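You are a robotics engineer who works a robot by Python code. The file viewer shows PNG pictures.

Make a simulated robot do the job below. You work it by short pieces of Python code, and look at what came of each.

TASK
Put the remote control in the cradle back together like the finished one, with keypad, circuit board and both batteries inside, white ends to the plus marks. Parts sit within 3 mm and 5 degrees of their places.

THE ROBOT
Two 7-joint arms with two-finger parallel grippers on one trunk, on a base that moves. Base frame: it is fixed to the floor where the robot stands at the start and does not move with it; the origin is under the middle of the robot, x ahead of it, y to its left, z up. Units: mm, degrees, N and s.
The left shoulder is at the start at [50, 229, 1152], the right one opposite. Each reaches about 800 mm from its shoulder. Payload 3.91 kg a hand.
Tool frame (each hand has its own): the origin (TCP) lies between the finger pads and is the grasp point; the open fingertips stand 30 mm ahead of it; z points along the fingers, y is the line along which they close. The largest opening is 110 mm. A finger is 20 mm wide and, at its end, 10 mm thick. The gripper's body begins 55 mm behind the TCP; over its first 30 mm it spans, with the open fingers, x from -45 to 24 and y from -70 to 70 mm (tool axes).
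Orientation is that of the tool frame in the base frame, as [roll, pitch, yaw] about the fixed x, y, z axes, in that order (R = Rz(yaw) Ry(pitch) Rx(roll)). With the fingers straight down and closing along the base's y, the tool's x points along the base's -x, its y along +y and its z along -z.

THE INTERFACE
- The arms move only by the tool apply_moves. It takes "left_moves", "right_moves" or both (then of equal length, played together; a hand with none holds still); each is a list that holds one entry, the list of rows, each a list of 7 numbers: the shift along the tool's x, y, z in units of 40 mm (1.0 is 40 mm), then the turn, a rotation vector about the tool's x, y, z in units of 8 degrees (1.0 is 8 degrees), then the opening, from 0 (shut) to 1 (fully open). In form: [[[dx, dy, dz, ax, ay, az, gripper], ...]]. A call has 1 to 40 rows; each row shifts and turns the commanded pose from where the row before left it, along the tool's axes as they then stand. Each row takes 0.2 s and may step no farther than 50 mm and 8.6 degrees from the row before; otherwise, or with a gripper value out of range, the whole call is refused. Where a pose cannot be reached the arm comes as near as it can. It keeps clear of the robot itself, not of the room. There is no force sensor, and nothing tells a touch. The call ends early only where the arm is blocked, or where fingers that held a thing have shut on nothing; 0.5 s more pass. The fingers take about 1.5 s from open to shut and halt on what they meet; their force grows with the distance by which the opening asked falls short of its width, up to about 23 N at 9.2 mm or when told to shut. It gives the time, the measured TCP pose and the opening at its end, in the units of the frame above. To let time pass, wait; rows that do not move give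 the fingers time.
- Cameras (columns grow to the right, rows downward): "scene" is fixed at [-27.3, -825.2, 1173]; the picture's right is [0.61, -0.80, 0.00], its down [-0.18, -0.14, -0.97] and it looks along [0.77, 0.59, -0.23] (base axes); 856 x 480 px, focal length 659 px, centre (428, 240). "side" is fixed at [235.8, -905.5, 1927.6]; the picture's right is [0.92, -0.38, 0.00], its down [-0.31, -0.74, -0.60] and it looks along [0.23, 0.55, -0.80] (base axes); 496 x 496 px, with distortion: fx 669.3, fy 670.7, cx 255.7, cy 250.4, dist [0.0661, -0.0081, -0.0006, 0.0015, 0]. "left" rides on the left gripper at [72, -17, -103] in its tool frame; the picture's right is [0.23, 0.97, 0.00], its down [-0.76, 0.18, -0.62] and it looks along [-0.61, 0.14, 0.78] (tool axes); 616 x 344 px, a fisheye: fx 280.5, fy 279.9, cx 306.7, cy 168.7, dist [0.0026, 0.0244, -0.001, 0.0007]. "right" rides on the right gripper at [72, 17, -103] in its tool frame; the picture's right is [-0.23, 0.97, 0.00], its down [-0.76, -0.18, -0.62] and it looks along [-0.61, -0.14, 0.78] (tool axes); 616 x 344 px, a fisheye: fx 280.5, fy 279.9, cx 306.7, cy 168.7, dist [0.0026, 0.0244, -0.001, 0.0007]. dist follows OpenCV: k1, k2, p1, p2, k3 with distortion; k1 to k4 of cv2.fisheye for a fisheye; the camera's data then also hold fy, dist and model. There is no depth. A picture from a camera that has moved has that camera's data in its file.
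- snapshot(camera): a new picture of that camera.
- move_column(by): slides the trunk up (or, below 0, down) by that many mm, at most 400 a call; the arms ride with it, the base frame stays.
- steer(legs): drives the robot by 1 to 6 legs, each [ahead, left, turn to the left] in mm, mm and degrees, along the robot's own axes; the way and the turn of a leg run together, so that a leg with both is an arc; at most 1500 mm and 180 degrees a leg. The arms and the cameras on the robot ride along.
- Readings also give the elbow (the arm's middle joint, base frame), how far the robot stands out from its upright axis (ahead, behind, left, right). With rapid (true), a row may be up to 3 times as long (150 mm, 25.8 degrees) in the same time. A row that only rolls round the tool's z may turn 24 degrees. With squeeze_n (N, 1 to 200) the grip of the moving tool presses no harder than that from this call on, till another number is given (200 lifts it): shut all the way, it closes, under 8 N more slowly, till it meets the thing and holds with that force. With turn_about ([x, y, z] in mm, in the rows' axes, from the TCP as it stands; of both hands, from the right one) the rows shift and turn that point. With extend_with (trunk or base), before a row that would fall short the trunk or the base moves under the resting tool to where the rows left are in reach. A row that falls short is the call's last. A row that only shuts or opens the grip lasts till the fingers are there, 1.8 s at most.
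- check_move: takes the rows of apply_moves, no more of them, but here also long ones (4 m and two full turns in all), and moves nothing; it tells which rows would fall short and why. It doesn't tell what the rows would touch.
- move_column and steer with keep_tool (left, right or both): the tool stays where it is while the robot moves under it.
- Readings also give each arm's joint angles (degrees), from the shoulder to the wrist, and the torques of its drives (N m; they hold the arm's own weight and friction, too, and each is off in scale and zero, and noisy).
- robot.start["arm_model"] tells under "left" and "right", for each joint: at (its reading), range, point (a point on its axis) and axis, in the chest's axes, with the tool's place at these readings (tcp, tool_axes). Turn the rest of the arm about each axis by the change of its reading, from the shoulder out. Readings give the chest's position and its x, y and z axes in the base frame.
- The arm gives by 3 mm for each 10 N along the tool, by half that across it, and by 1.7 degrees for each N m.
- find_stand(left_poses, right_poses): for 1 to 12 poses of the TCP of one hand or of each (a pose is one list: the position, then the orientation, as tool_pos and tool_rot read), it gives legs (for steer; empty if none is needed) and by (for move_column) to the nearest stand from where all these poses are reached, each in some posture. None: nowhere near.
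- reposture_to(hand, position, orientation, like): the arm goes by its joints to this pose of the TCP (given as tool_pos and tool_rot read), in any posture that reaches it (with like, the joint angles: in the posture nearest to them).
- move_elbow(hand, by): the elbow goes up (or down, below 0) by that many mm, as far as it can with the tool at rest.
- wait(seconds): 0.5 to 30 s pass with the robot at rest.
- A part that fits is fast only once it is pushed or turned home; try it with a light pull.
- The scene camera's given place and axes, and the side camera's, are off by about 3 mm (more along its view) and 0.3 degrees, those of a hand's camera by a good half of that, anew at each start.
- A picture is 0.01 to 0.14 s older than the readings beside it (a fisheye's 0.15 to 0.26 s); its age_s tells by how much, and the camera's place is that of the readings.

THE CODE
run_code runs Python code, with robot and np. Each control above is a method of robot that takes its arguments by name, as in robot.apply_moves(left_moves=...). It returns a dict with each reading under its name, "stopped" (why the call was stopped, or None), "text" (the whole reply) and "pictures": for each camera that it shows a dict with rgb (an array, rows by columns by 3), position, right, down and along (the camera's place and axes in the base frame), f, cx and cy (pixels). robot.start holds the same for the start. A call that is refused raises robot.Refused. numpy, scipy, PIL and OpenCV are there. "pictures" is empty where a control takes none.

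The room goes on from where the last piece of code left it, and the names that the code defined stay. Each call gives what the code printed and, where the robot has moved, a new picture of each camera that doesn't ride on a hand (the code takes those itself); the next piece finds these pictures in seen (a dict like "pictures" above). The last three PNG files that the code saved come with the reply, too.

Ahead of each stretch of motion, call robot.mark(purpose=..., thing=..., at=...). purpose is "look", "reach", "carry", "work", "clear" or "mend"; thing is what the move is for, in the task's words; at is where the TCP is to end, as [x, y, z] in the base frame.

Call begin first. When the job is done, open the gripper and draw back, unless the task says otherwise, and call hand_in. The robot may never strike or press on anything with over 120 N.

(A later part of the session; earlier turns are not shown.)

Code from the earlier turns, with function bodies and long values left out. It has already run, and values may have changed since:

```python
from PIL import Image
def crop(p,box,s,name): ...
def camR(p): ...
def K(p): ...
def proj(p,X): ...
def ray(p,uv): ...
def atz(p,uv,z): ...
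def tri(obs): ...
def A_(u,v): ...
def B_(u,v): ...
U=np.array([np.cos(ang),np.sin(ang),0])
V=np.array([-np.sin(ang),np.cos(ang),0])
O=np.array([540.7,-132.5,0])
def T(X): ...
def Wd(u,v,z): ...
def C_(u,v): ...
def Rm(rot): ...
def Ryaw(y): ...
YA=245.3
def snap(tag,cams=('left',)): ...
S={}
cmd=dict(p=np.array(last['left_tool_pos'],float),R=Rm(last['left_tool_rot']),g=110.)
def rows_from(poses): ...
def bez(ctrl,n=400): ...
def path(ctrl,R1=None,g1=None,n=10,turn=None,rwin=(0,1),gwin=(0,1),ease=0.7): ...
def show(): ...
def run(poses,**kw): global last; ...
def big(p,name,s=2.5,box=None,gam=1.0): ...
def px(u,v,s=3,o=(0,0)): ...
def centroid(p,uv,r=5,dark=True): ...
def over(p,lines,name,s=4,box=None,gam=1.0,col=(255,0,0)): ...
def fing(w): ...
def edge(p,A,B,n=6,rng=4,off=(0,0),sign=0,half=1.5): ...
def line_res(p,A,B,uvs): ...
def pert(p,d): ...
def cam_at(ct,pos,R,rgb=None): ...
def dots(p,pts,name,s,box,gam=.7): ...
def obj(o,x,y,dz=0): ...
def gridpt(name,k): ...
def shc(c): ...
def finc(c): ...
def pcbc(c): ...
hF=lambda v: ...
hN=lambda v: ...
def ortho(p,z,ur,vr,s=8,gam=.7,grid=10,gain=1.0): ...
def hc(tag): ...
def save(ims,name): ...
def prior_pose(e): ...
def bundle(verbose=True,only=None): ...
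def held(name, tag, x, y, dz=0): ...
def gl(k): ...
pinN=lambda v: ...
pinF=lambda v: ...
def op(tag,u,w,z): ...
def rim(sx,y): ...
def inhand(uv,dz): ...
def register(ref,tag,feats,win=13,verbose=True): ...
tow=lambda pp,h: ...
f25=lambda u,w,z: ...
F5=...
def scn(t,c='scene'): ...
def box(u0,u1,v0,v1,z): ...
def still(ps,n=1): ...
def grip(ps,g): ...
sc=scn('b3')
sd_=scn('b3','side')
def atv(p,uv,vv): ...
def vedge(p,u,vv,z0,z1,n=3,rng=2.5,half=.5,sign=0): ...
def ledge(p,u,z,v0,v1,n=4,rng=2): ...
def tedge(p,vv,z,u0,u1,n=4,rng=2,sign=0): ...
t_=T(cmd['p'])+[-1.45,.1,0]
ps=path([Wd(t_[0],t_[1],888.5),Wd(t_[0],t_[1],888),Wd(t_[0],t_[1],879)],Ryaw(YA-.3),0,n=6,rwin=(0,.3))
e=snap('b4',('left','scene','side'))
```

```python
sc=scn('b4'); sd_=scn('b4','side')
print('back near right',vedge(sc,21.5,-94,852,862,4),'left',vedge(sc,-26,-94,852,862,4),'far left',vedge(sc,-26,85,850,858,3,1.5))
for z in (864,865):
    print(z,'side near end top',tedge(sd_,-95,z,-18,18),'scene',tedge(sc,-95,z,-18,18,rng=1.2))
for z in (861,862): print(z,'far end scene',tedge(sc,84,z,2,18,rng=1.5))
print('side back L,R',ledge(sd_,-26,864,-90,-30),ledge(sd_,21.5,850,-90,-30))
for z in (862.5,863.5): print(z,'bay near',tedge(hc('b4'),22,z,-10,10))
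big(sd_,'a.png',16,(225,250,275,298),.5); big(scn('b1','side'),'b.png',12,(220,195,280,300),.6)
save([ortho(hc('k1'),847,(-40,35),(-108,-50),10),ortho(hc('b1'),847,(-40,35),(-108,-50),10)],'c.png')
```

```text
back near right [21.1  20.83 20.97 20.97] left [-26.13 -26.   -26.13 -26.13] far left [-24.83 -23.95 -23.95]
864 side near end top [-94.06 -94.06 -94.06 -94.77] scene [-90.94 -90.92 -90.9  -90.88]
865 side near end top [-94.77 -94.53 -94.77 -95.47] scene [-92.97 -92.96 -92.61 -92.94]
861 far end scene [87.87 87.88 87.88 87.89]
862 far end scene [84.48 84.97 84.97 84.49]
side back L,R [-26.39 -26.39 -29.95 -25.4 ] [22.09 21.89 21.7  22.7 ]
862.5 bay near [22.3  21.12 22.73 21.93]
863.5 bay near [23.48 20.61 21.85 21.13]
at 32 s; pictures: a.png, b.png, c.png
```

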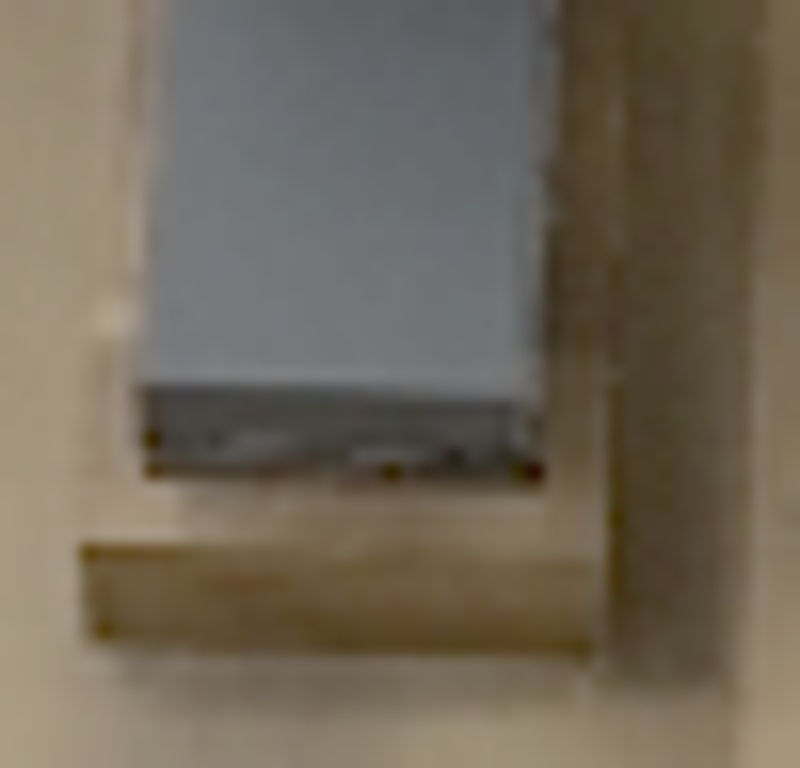

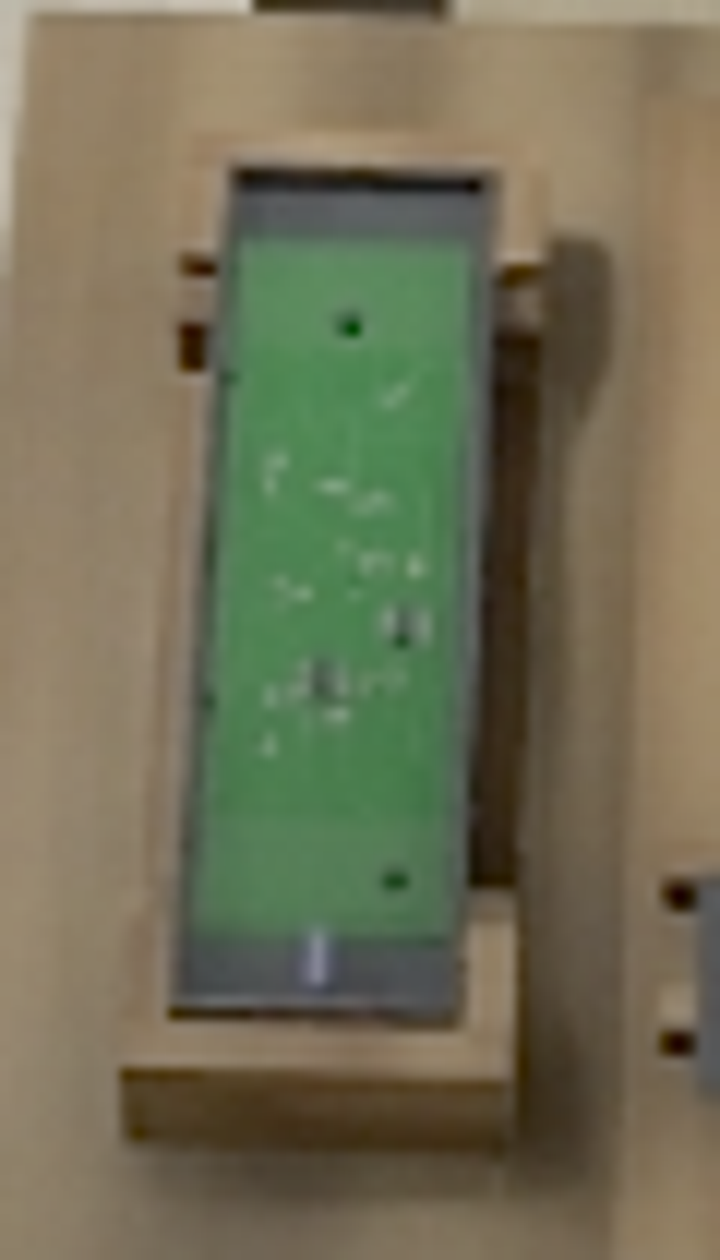

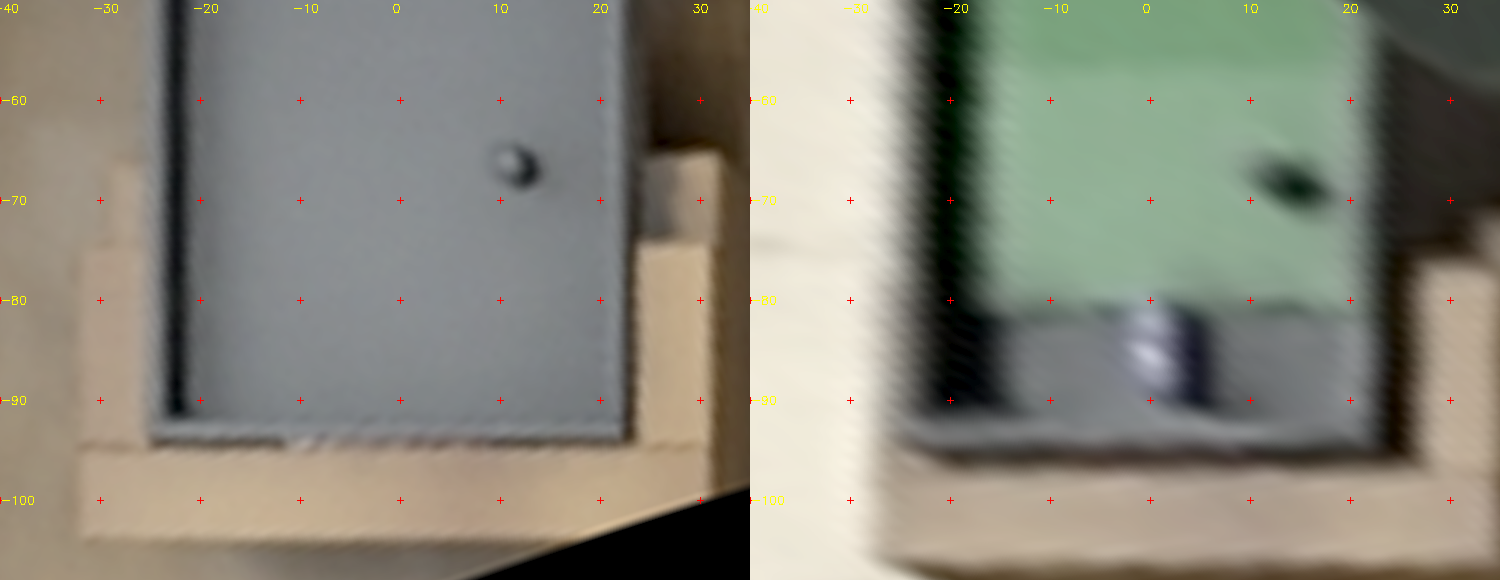

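```python
robot.mark(purpose='work',thing='back shell of the remote control',at=list(Wd(-3.0,-3.6,878.5)))
ps=path([Wd(-3.1,-4.2,882.5),Wd(-3.0,-2.8,882),Wd(-3.0,-3.4,878.5)],None,0,n=5)
run(still(ps,1))
e=snap('b5',('left','scene','side')); big(e['scene'],'b.png',12,(240,280,340,370),.7)
pp=register('k5','b5',F5,win=11)
```

```text
t 33.6 stopped None | T meas [ -2.87  -4.29 882.3 ] cmd [ -3.   -3.4 878.5] rot [-179.9, -0.4, -115.1] w 47.1
  j [90.2, 111.5, -107.0, 125.2, -99.6, 76.0, -49.0] tq [-0.62, 0.08, 2.4, 0.47, -0.24, 0.26, 0.0] elbow [-234.19  173.41 1146.5 ] chest [20.1, -239.3, 1151.0]
res [[0.05, 0.73], [-0.07, 0.33], [0.34, -0.28], [0.43, -0.07], [0.3, 0.62], [-0.2, 0.01], [-0.09, -0.19], [0.95, -0.75], [-0.4, -0.11], [0.15, -0.33], [-0.04, 0.2], [-0.26, 0.16], [-0.18, 0.15], [-0.15, 1.36], [0.94, -7.73], [-0.65, -1.5], [0.08, 0.03], [0.05, -0.0], [0.06, 0.05], [0.28, -0.09], [0.07, -0.08], [-0.0, 0.03], [-0.05, -0.01], [-0.14, 0.03], [0.0, 0.02]]
pose [ -2.48  -4.87 881.88] minus cmd [ 0.52 -1.47  3.38] [-0.39  0.14 -0.02]
at 34 s; pictures: scene, side, b.png
```

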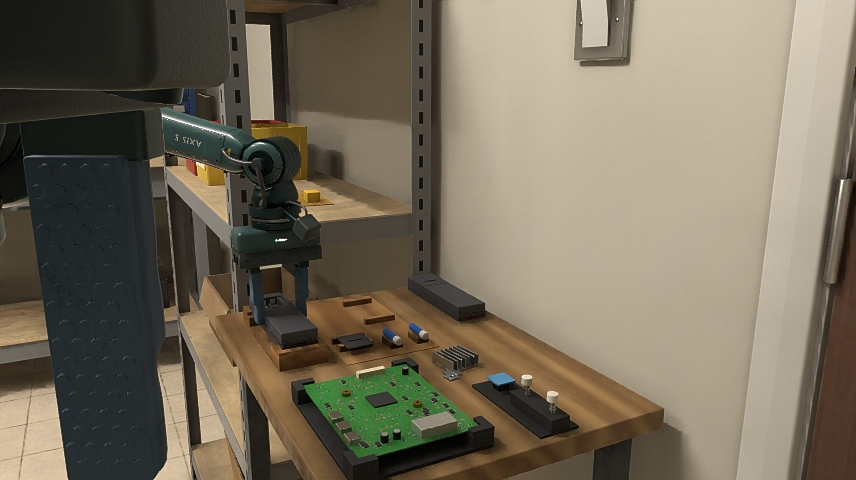

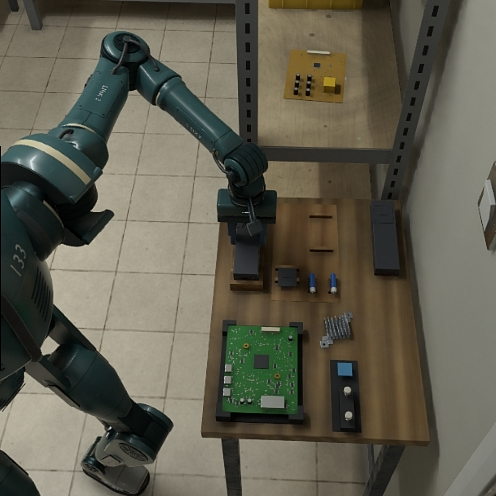

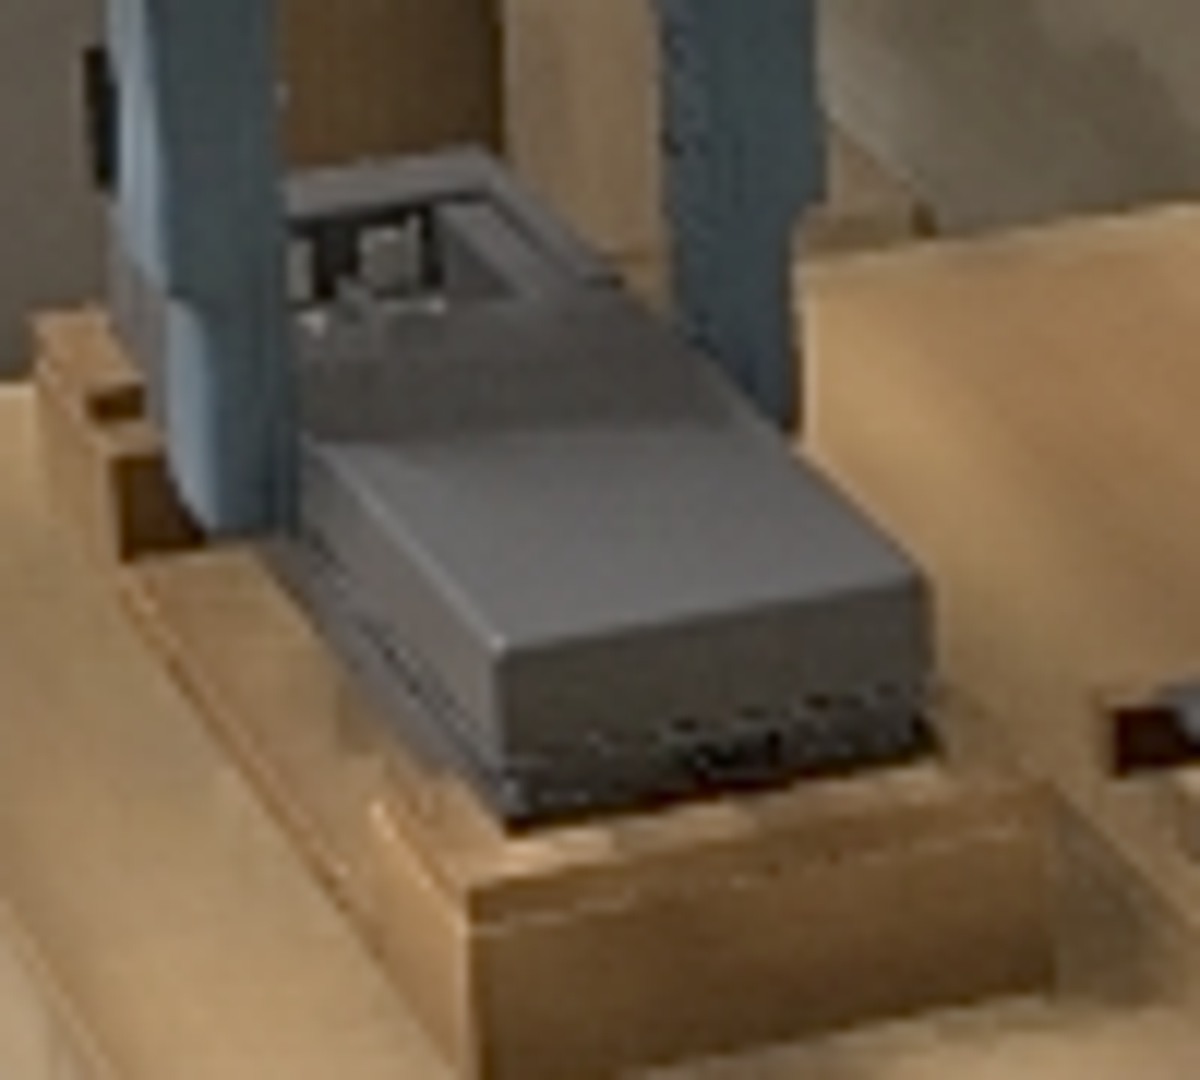

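```python
sc=scn('b5'); sd_=scn('b5','side')
print('back near right',vedge(sc,21,-94,852,862,4),'left',vedge(sc,-26,-94,852,862,4))
print('side back L,R',ledge(sd_,-26,865,-90,-30,6,1.2),ledge(sd_,21.5,850,-90,-30,6,1.2))
print('side near end top',tedge(sd_,-95,866,-18,18))
save([ortho(hc('p3'),847.5,(-36,34),(-80,-15),10,.6,5),ortho(hc('b5'),865,(-36,34),(-80,-15),10,.6,5)],'a.png')
def avg(c,n=8): return np.mean([robot.snapshot(camera=c)['pictures'][c]['rgb'] for i in range(n)],0).astype(np.uint8)
big(avg('scene'),'b.png',24,(270,322,328,356),.5)
big(S['b3']['scene'],'c.png',24,(270,322,328,356),.5)
```

```text
back near right [19.8  20.73 20.73 20.87] left [-26.25 -26.38 -26.63 -26.88]
side back L,R [-26.58 -26.2  -26.59 -25.41 -25.21 -25.21] [22.28 20.71 21.11 21.7  21.9  22.5 ]
side near end top [-95.   -95.   -94.77 -94.53]
at 34 s; pictures: a.png, b.png, c.png
```

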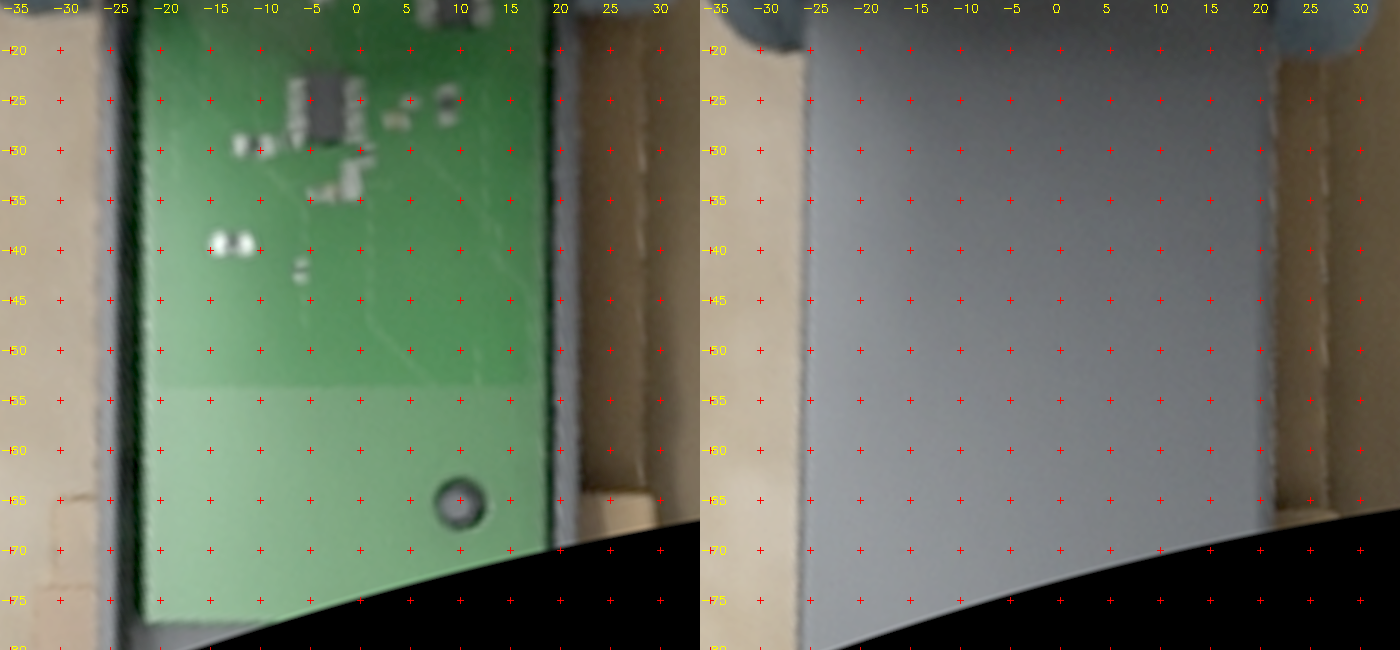

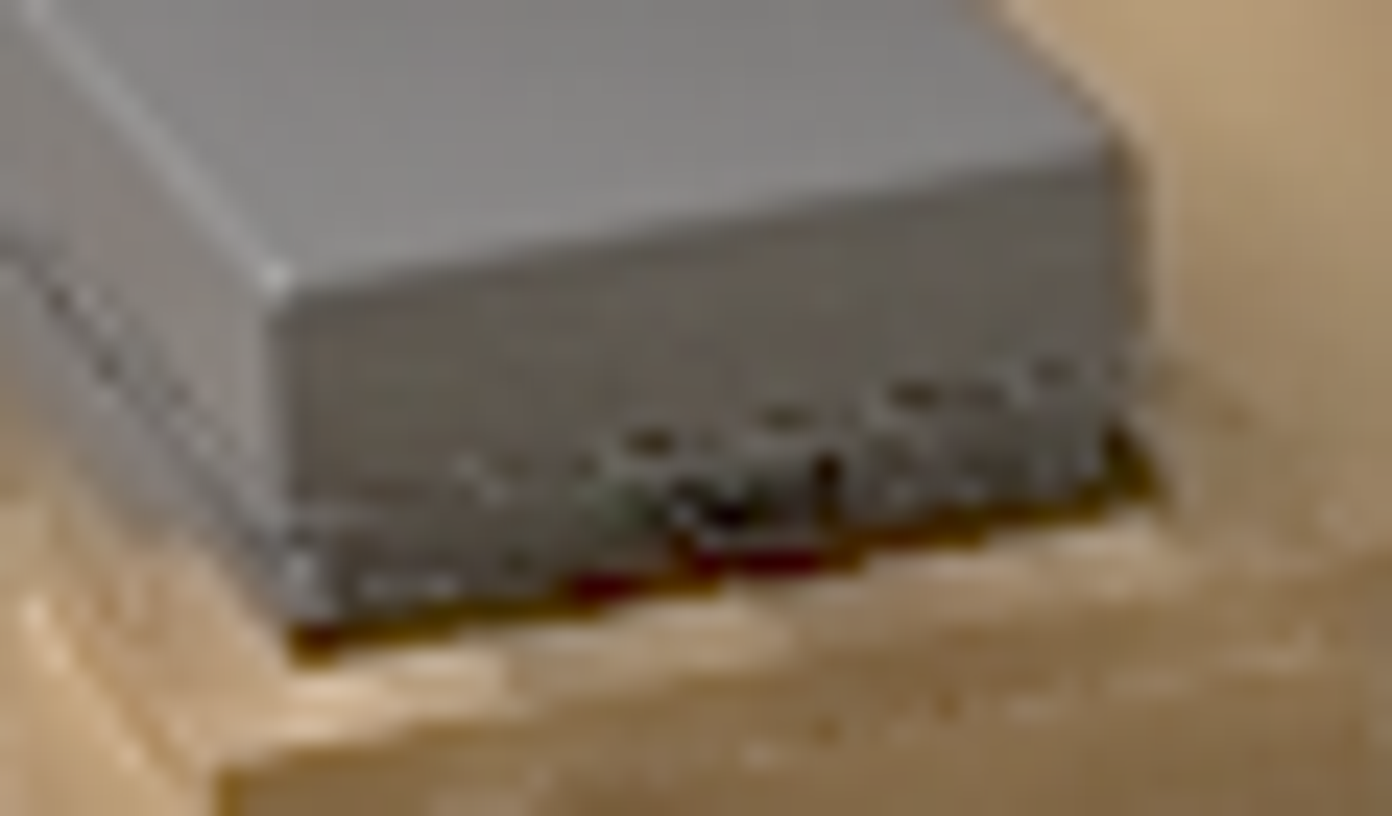

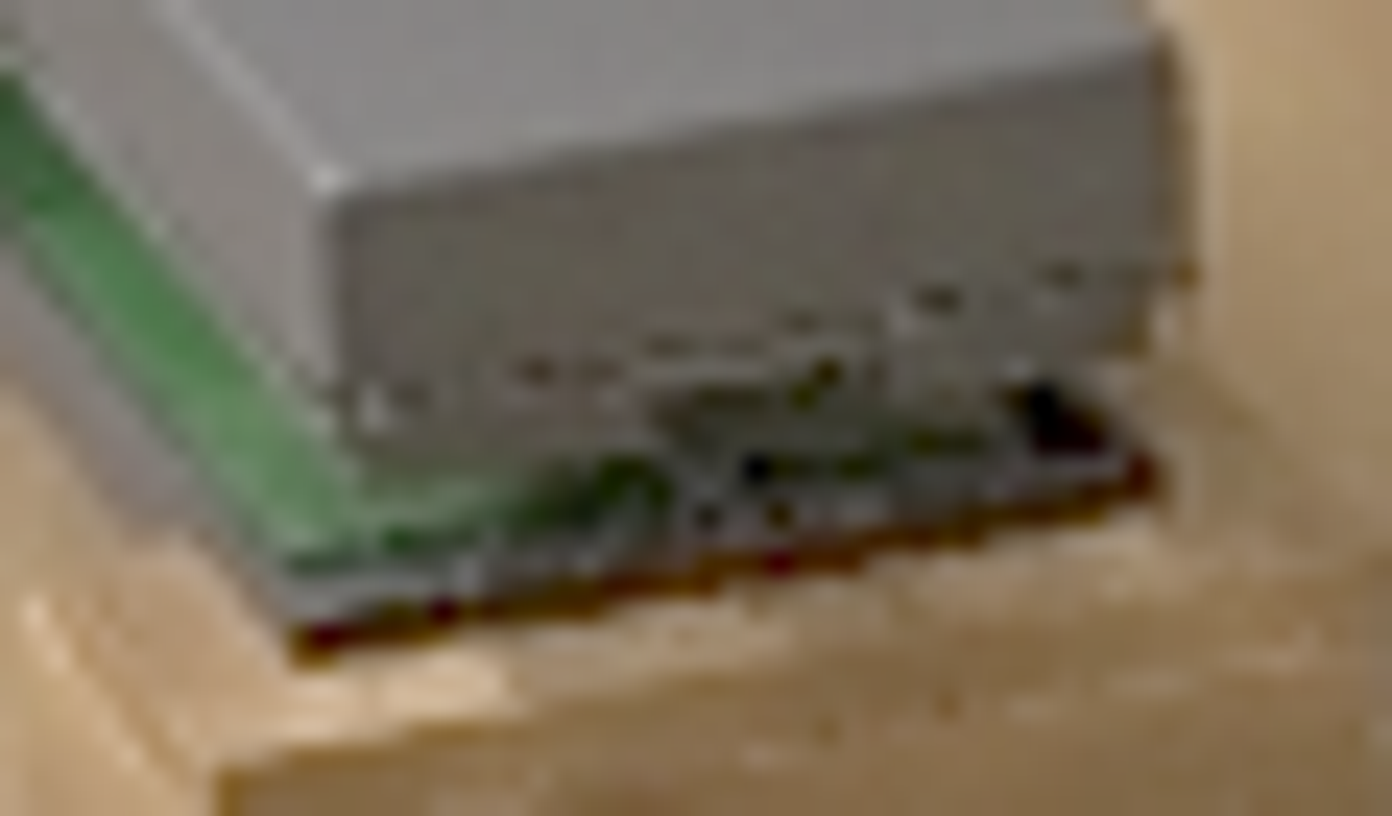

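```python
robot.mark(purpose='work',thing='back shell of the remote control',at=list(Wd(-2.6,-1.8,878)))
R_=cmd['R']
ps=[(Wd(-2.7,-2.4,880.5),R_,0),(Wd(-2.6,-1.5,880.5),R_,0),(Wd(-2.6,-1.3,879.5),R_,0),(Wd(-2.6,-1.8,878),R_,0)]
run(still(ps,1))
e=snap('b6',('left','scene','side')); big(e['scene'],'b.png',12,(240,280,340,370),.7)
pp=register('k5','b6',F5,win=11)
```

```text
t 34.7 stopped None | T meas [ -3.38  -1.99 878.9 ] cmd [ -2.6  -1.8 878. ] rot [179.9, 0.0, -115.1] w 47.1
  j [89.8, 111.2, -107.1, 124.9, -100.1, 76.0, -48.8] tq [-0.07, -0.19, 3.15, -0.22, -0.48, -0.18, -0.02] elbow [-233.34  173.24 1146.4 ] chest [20.1, -239.4, 1151.0]
res [[-0.07, -0.08], [-0.13, 0.06], [-0.04, 0.07], [0.14, 0.11], [0.05, -0.12], [0.04, 0.09], [0.14, -0.22], [1.36, -0.9], [-0.41, -0.17], [-0.03, -0.06], [-0.11, 0.34], [-0.02, 0.19], [0.03, 0.14], [3.16, -8.15], [-0.4, -2.83], [0.01, -0.01], [-0.04, 0.01], [-0.02, 0.11], [0.18, -0.05], [0.07, -0.07], [0.01, 0.0], [0.06, 0.0], [-0.06, 0.06], [0.07, -0.01]]
pose [ -2.13  -3.04 880.46] minus cmd [ 0.47 -1.24  2.46] [ 0.15  0.07 -0.  ]
at 35 s; pictures: scene, side, b.png
```

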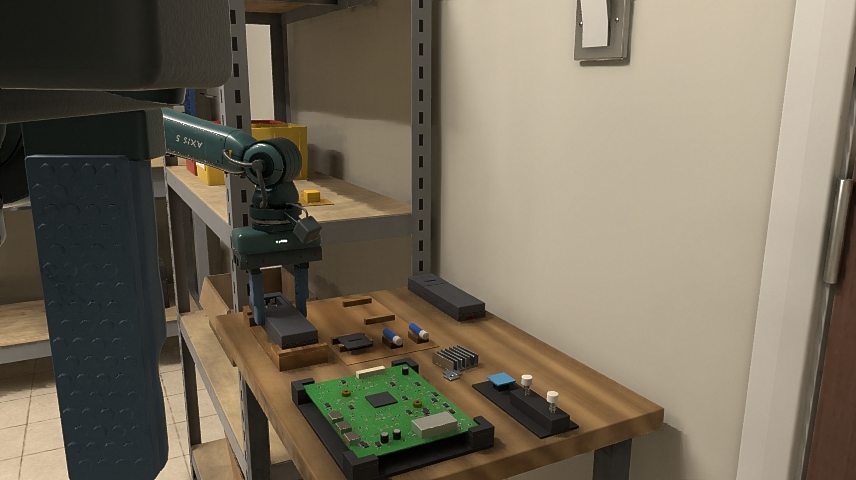

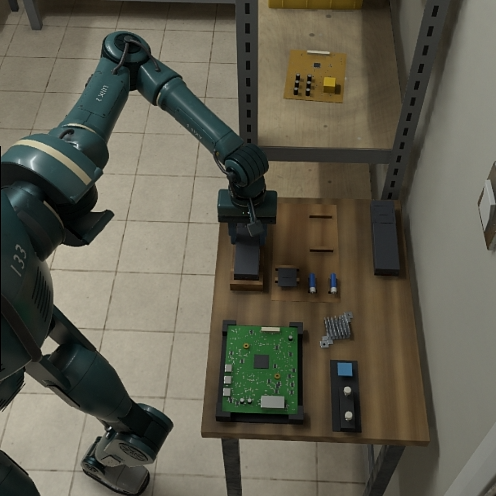

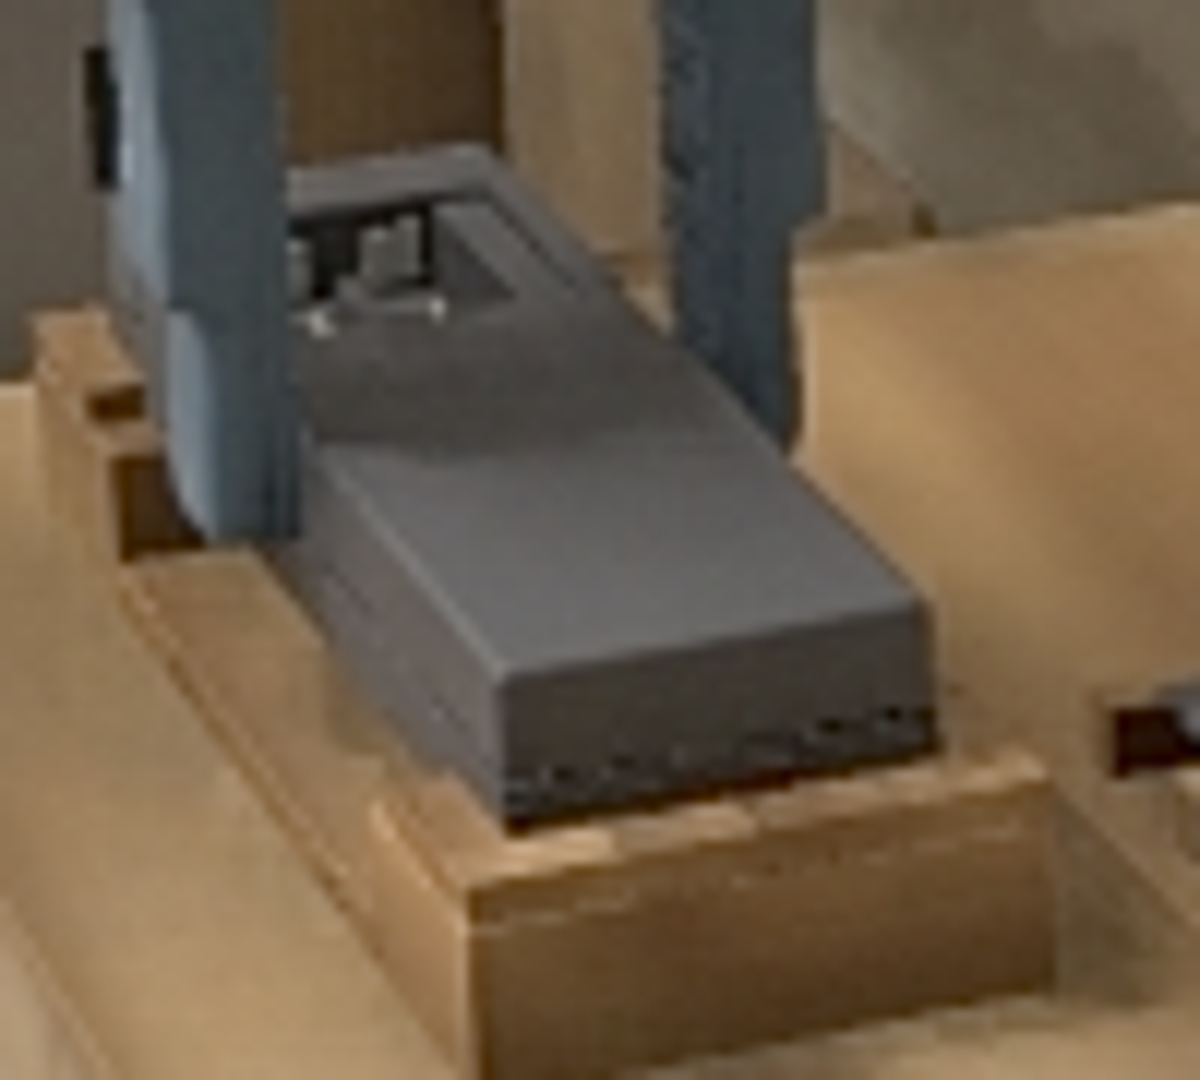

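```python
robot.mark(purpose='work',thing='back shell of the remote control',at=list(Wd(-2.6,-2.8,879)))
ps=path([Wd(-2.6,-2.8,870.5)],None,0,n=4)
run(still(ps,1),squeeze_n=200)
e=snap('b7',('left','scene','side')); big(e['scene'],'b.png',12,(240,280,340,370),.7)
pp=register('k5','b7',F5,win=11)
def hedge(p,vv,z,u0,u1,n=5,rng=1.5,sign=0): return np.array([atv(p,q,vv)[2] for q in edge(p,Wd(u0,vv,z),Wd(u1,vv,z),n,rng,sign=sign)])
for t in ('b4','b5','b6','b7'): print(t,'near top',hedge(scn(t),-93.5,863,-20,18,rng=3).mean(),'far top',hedge(scn(t),86,861,2,18).mean())
print('finished near top',hedge(scn('b7'),-59,845,255,294).mean())
big(e['scene'],'c.png',20,(445,295,495,327),.5)
```

```text
t 35.8 stopped None | T meas [ -3.43  -2.13 878.6 ] cmd [ -2.6  -2.8 870.5] rot [-179.6, 0.1, -115.1] w 47.2
  j [89.5, 111.1, -107.1, 124.9, -100.4, 75.5, -48.6] tq [-2.38, -0.61, -1.03, 0.72, 0.11, -0.47, 0.0] elbow [-230.4   177.13 1144.4 ] chest [19.5, -239.8, 1151.8]
res [[0.0, -0.27], [-0.13, 0.42], [0.1, -0.02], [0.29, 0.19], [-0.09, -0.27], [-0.27, 0.15], [0.18, -0.06], [1.07, -0.72], [-0.68, -0.1], [-0.06, -0.01], [0.01, 0.2], [19.06, -6.19], [0.03, 0.31], [3.92, -8.47], [-0.85, -2.17], [-0.05, -0.04], [-0.02, 0.01], [0.08, 0.05], [0.11, -0.01], [-0.07, -0.13], [0.03, 0.02], [0.09, 0.03], [-0.13, 0.1], [0.05, 0.01]]
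pose [ -2.21  -3.24 879.96] minus cmd [ 0.39 -0.44  9.46] [ 0.1  -0.28  0.01]
b4 near top 865.2573259009102 far top 861.6356655677876
b5 near top 865.5559878628701 far top 861.8263212518932
b6 near top 862.5916945446363 far top 862.4934608755245
b7 near top 862.3466550967947 far top 862.3982600963242
finished near top 845.4534509705042
at 36 s; pictures: scene, side, b.png, c.png
```

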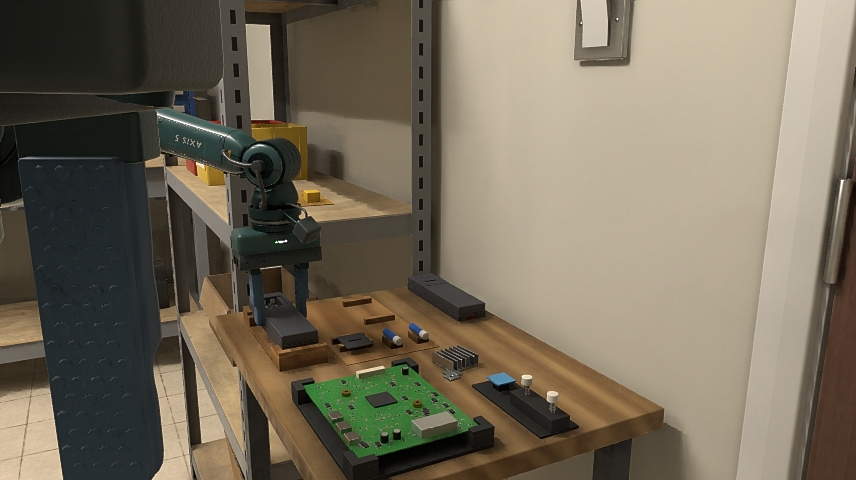

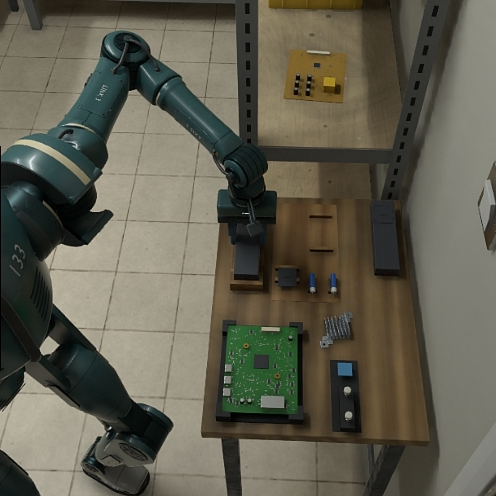

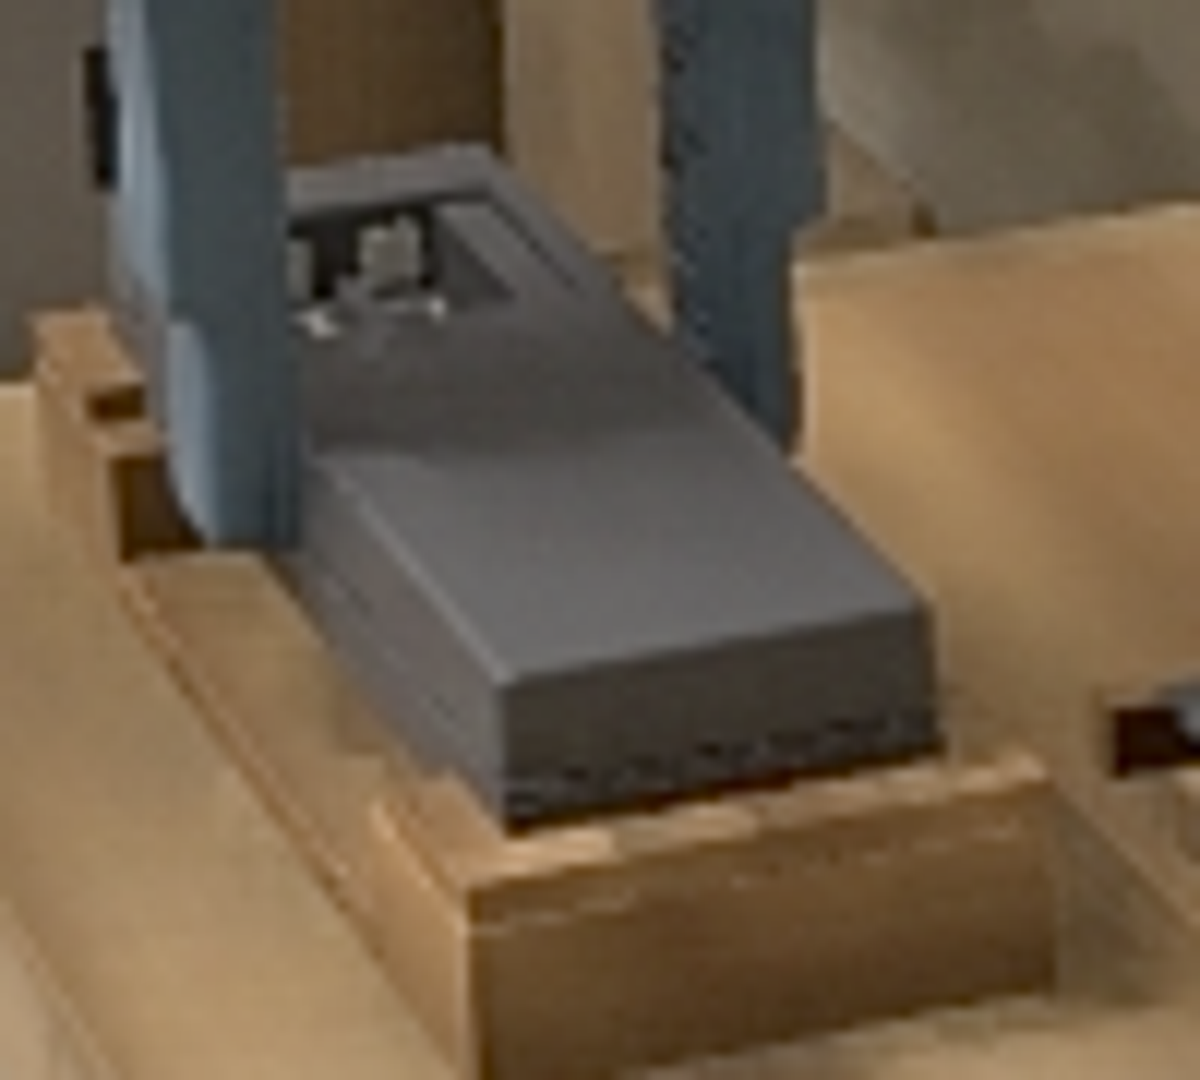

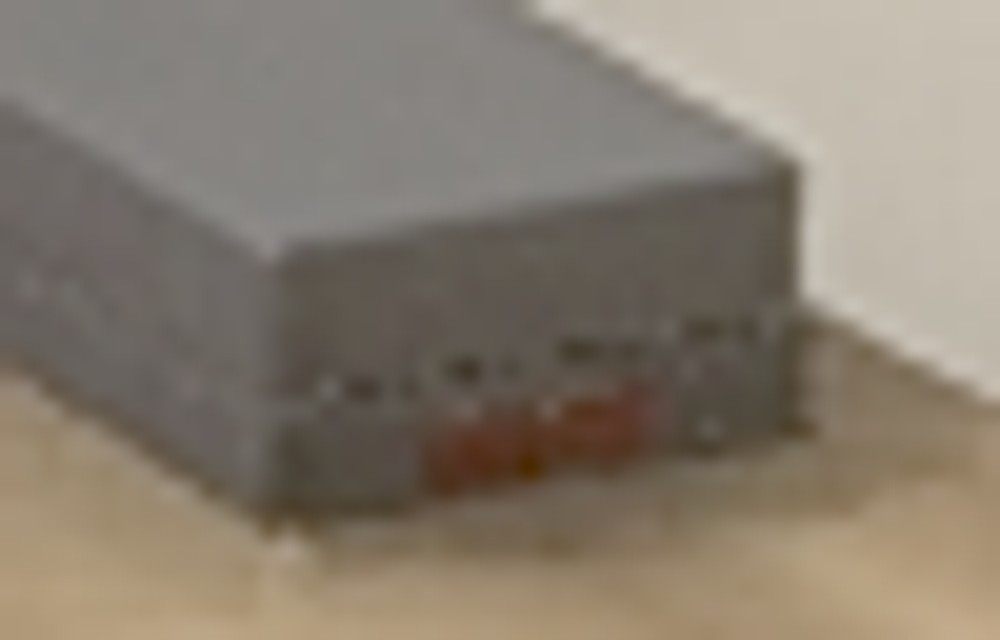

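```python
robot.mark(purpose='work',thing='back shell of the remote control',at=list(Wd(-2.7,-3.0,882.3)))
ps=path([Wd(-2.7,-3.0,882.3)],None,0,n=4)
run(still(ps,1))
e=snap('b8',('left','scene','side')); big(e['scene'],'b.png',12,(240,280,340,370),.6)
for t in ('b7','b8'): print(t,'near top',hedge(scn(t),-93.5,864,-20,18,rng=3).mean(),'far top',hedge(scn(t),86,864,2,18,rng=2).mean())
big(e['scene'],'a.png',24,(270,322,328,356),.5)
```

```text
t 37.1 stopped None | T meas [ -2.59  -2.51 881.2 ] cmd [ -2.7  -3.  882.3] rot [-180.0, 0.0, -115.0] w 47.2
  j [89.3, 111.3, -106.4, 125.2, -99.9, 76.1, -48.7] tq [2.16, 0.41, 5.2, 1.27, -0.05, 0.1, -0.03] elbow [-235.29  172.46 1146.2 ] chest [20.9, -239.0, 1151.8]
b7 near top 862.3671066213668 far top 862.412460436543
b8 near top 863.7819332309467 far top 863.3968288080221
at 37 s; pictures: scene, side, b.png, a.png
```

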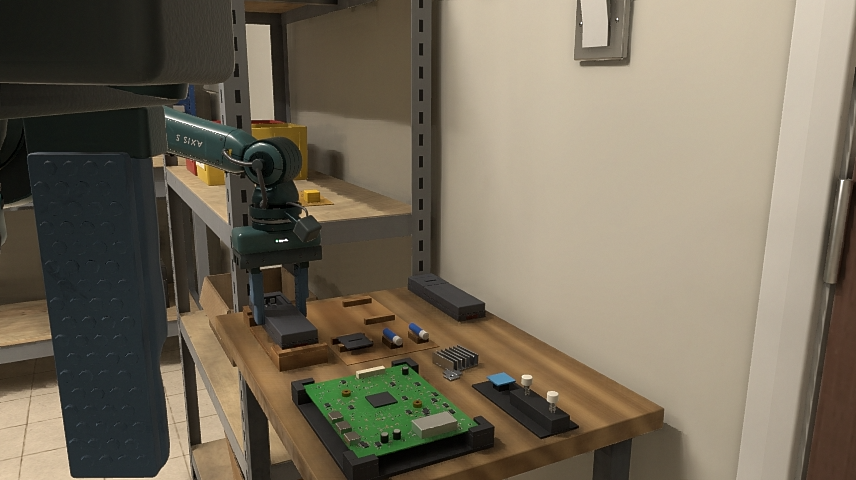

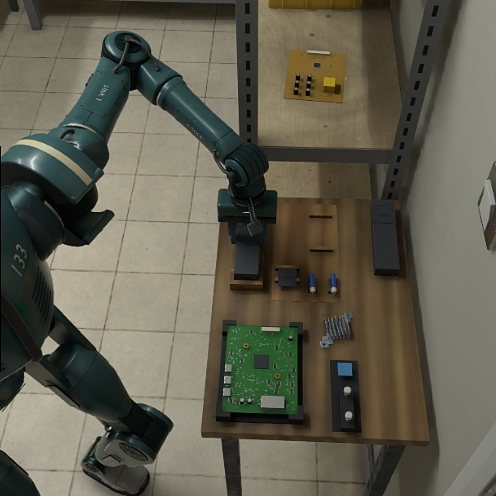

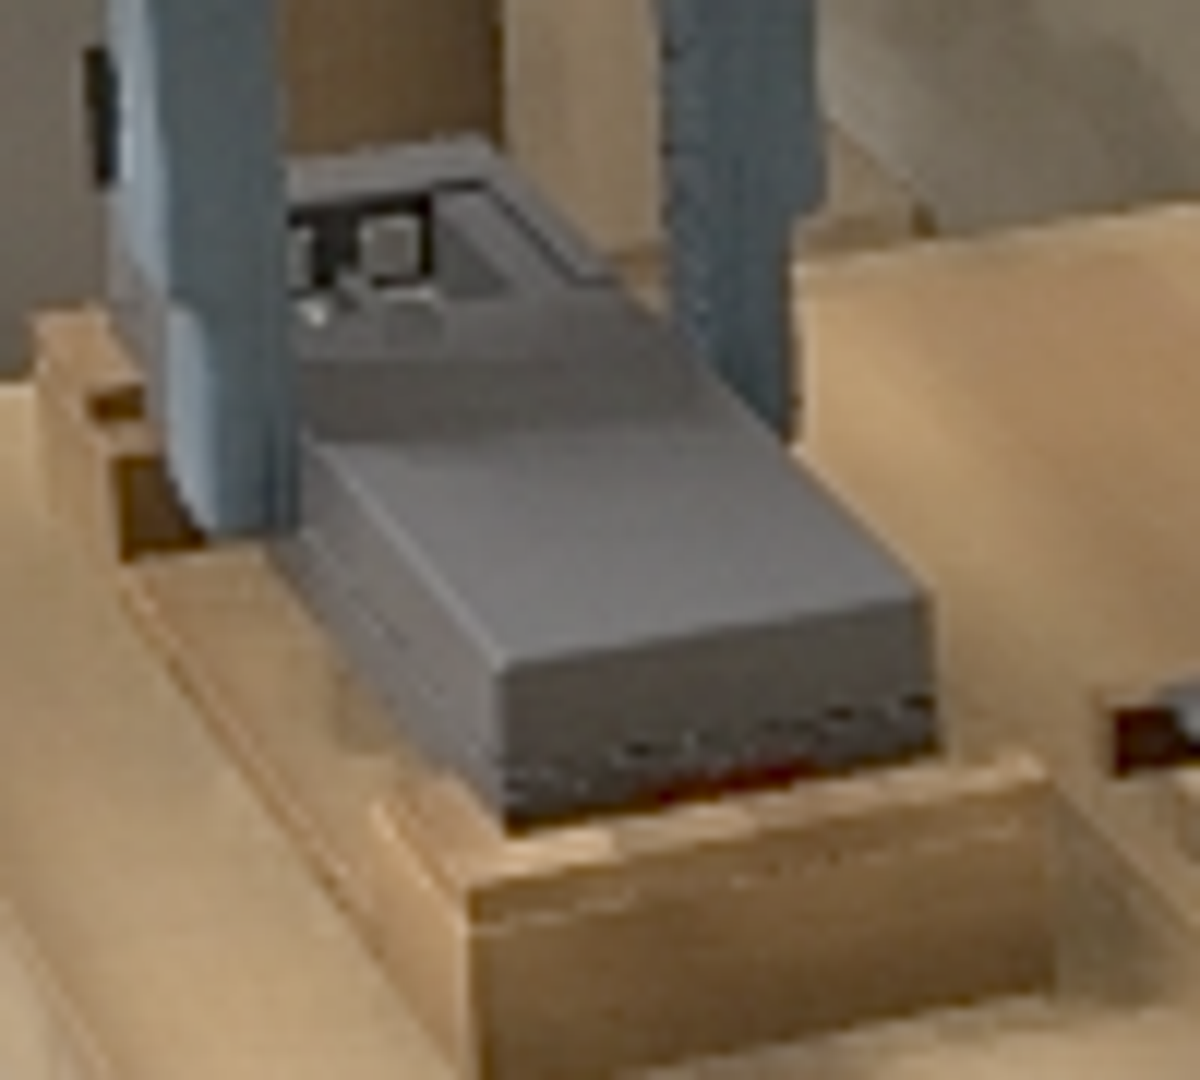

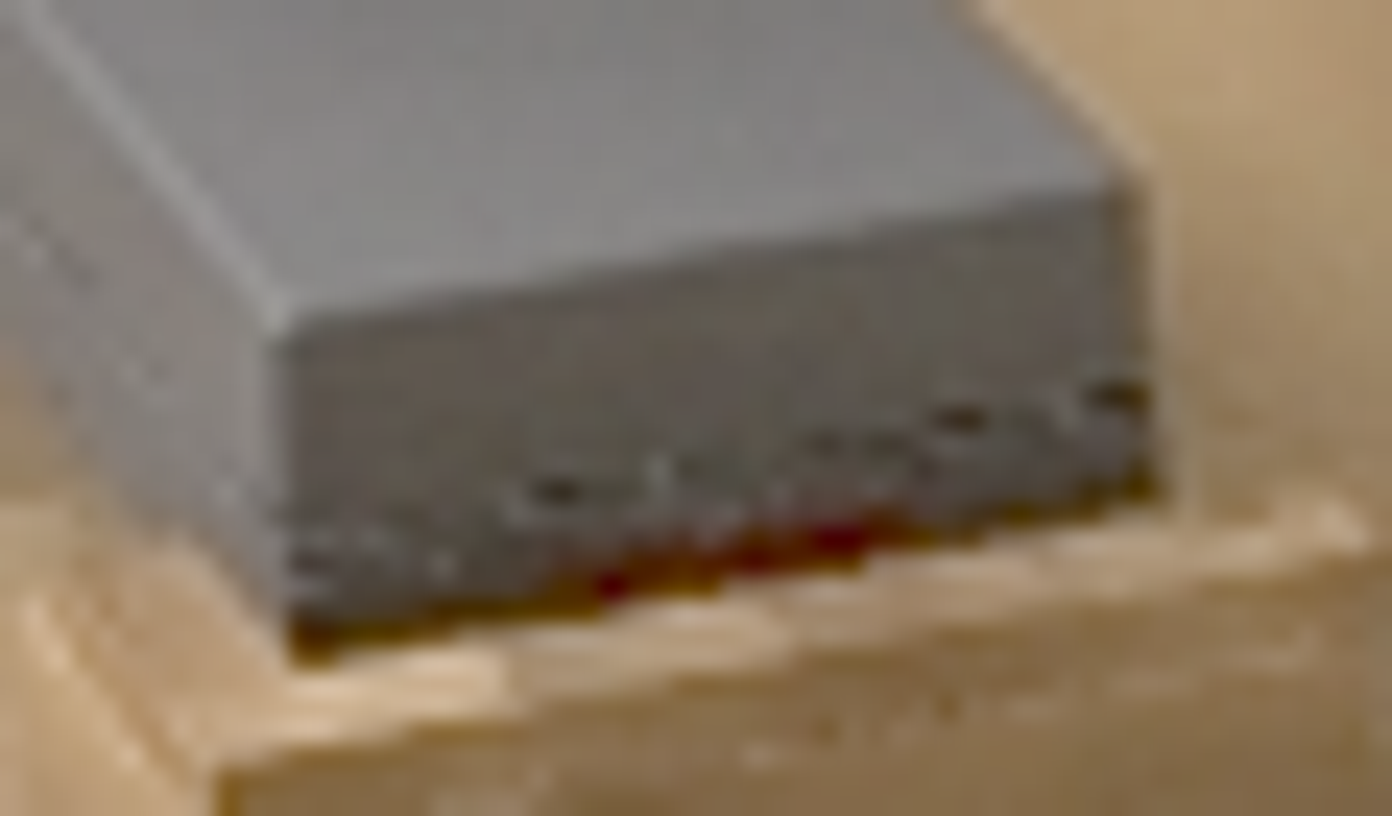

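```python
def atu(p,uv,uu):
    d=ray(p,uv); t=(uu-(p['position']-O)@U)/(d@U); return T(p['position']+d*t)
for t in ('b1','b3','b5','b6','b7','b8'):
    p=scn(t); z=np.array([atu(p,q,-26)[2] for q in edge(p,Wd(-26,-55,840),Wd(-26,0,840),10,2.5)]); 
    im=p['rgb'].astype(float); red=(im[...,0]-im[...,1])[340:349,297:305].mean(1)
    print(t,z.mean().round(2),red.round(0),im[338:349,297:305].mean((1,2)).round(0))
Image.fromarray(np.hstack([np.array(Image.fromarray((255*(S[t]['scene']['rgb']/255.)**.5).astype(np.uint8)).crop((258,318,326,354)).resize((816,432),Image.BICUBIC)) for t in ('b7','b8')])).save('a.png')
```

```text
b1 839.35 [-31. -16.  -3.   4.   9.  15.  22.  29.  32.] [70. 73. 82. 64. 65. 79. 35. 12. 41. 90. 93.]
b3 839.25 [ 0. -0.  0.  2.  7. 13. 17. 22. 25.] [ 9. 10. 12.  7. 11. 12. 14.  9. 26. 60. 69.]
b5 840.47 [ 4.  3.  2.  3.  6. 11. 18. 24. 27.] [30. 26. 27. 22.  9.  6. 11.  6. 29. 70. 71.]
b6 838.38 [ 3.  4.  4.  6. 10. 16. 23. 28. 31.] [28. 27. 26. 21. 25. 23. 15. 11. 39. 85. 87.]
b7 839.07 [ 4.  5.  5.  6.  9. 15. 22. 29. 31.] [28. 26. 26. 24. 19. 23. 19. 11. 42. 86. 87.]
b8 838.77 [ 4.  3.  5. 10. 17. 22. 25. 30. 31.] [28. 27. 24. 24. 24. 23. 13. 10. 43. 86. 87.]
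at 37 s; pictures: a.png
```

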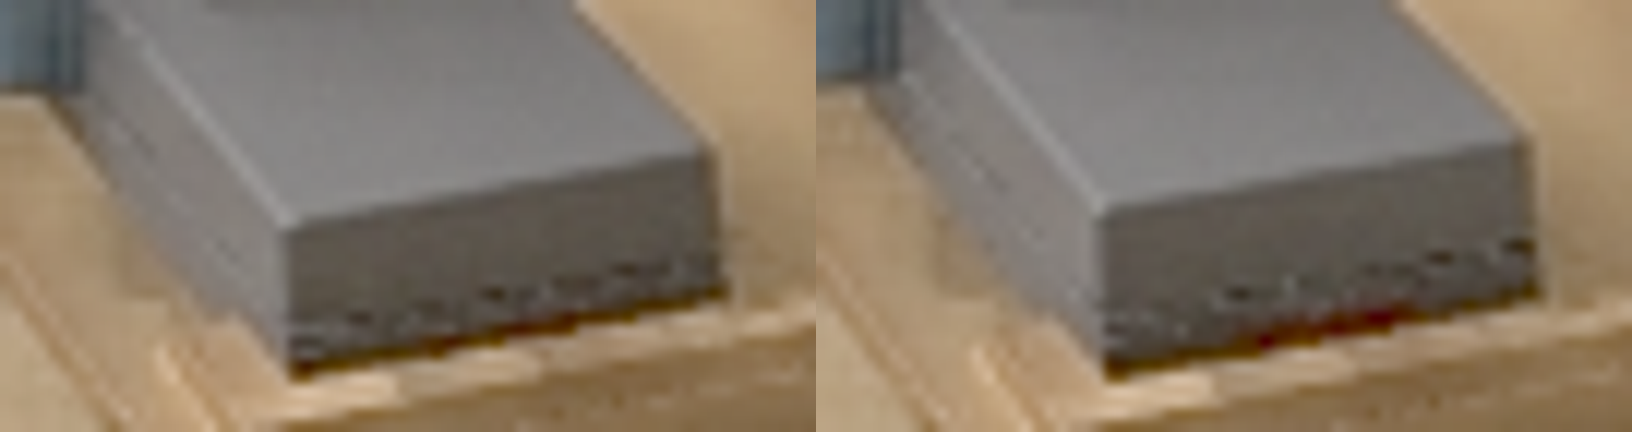

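```python
robot.mark(purpose='work',thing='back shell of the remote control',at=list(Wd(-2.5,-3.0,884.6)))
run(still(path([Wd(-2.5,-3.0,884.6)],None,0,n=2),1))
e=snap('b9',('left','scene','side'))
for t in ('b7','b8','b9'):
    p=scn(t); z=np.array([atu(p,q,-26)[2] for q in edge(p,Wd(-26,-55,841),Wd(-26,0,841),10,2.5)]); im=p['rgb'].astype(float)
    print(t,'near top',hedge(p,-93.5,864,-20,18,rng=3).mean(),'far top',hedge(p,86,864,2,18,rng=2).mean(),z,(im[...,0]-im[...,1])[338:349,297:305].mean(1).round(0))
Image.fromarray(np.hstack([np.array(Image.fromarray((255*(S[t]['scene']['rgb']/255.)**.6).astype(np.uint8)).crop((242,288,326,354)).resize((924,726),Image.BICUBIC)) for t in ('b7','b9')])).save('a.png')
```

```text
t 37.8 stopped None | T meas [ -2.33  -2.83 884.8 ] cmd [ -2.5  -3.  884.6] rot [-179.9, 0.0, -115.0] w 47.2
  j [89.4, 111.5, -105.8, 125.4, -99.6, 76.6, -48.8] tq [1.85, 0.32, 5.09, 1.43, -0.04, 0.02, 0.02] elbow [-236.04  174.09 1148.2 ] chest [20.9, -239.0, 1151.9]
b7 near top 862.3671066213668 far top 862.412460436543 [839.28 838.78 838.77 839.   838.74 838.98 839.23 839.47 839.46 839.71] [ 5.  4.  4.  5.  5.  6.  9. 15. 22. 29. 31.]
b8 near top 863.7819332309467 far top 863.3968288080221 [835.06 840.01 840.51 840.75 834.93 840.5  840.24 840.24 840.23 840.49] [ 4.  4.  4.  3.  5. 10. 17. 22. 25. 30. 31.]
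b9 near top 866.6356276056524 far top 862.0328992923618 [835.06 835.03 835.   834.96 836.21 837.46 842.76 843.27 843.29 843.3 ] [ 4.  5.  7. 12. 17. 20. 20. 19. 21. 25. 28.]
at 38 s; pictures: scene, side, a.png
```

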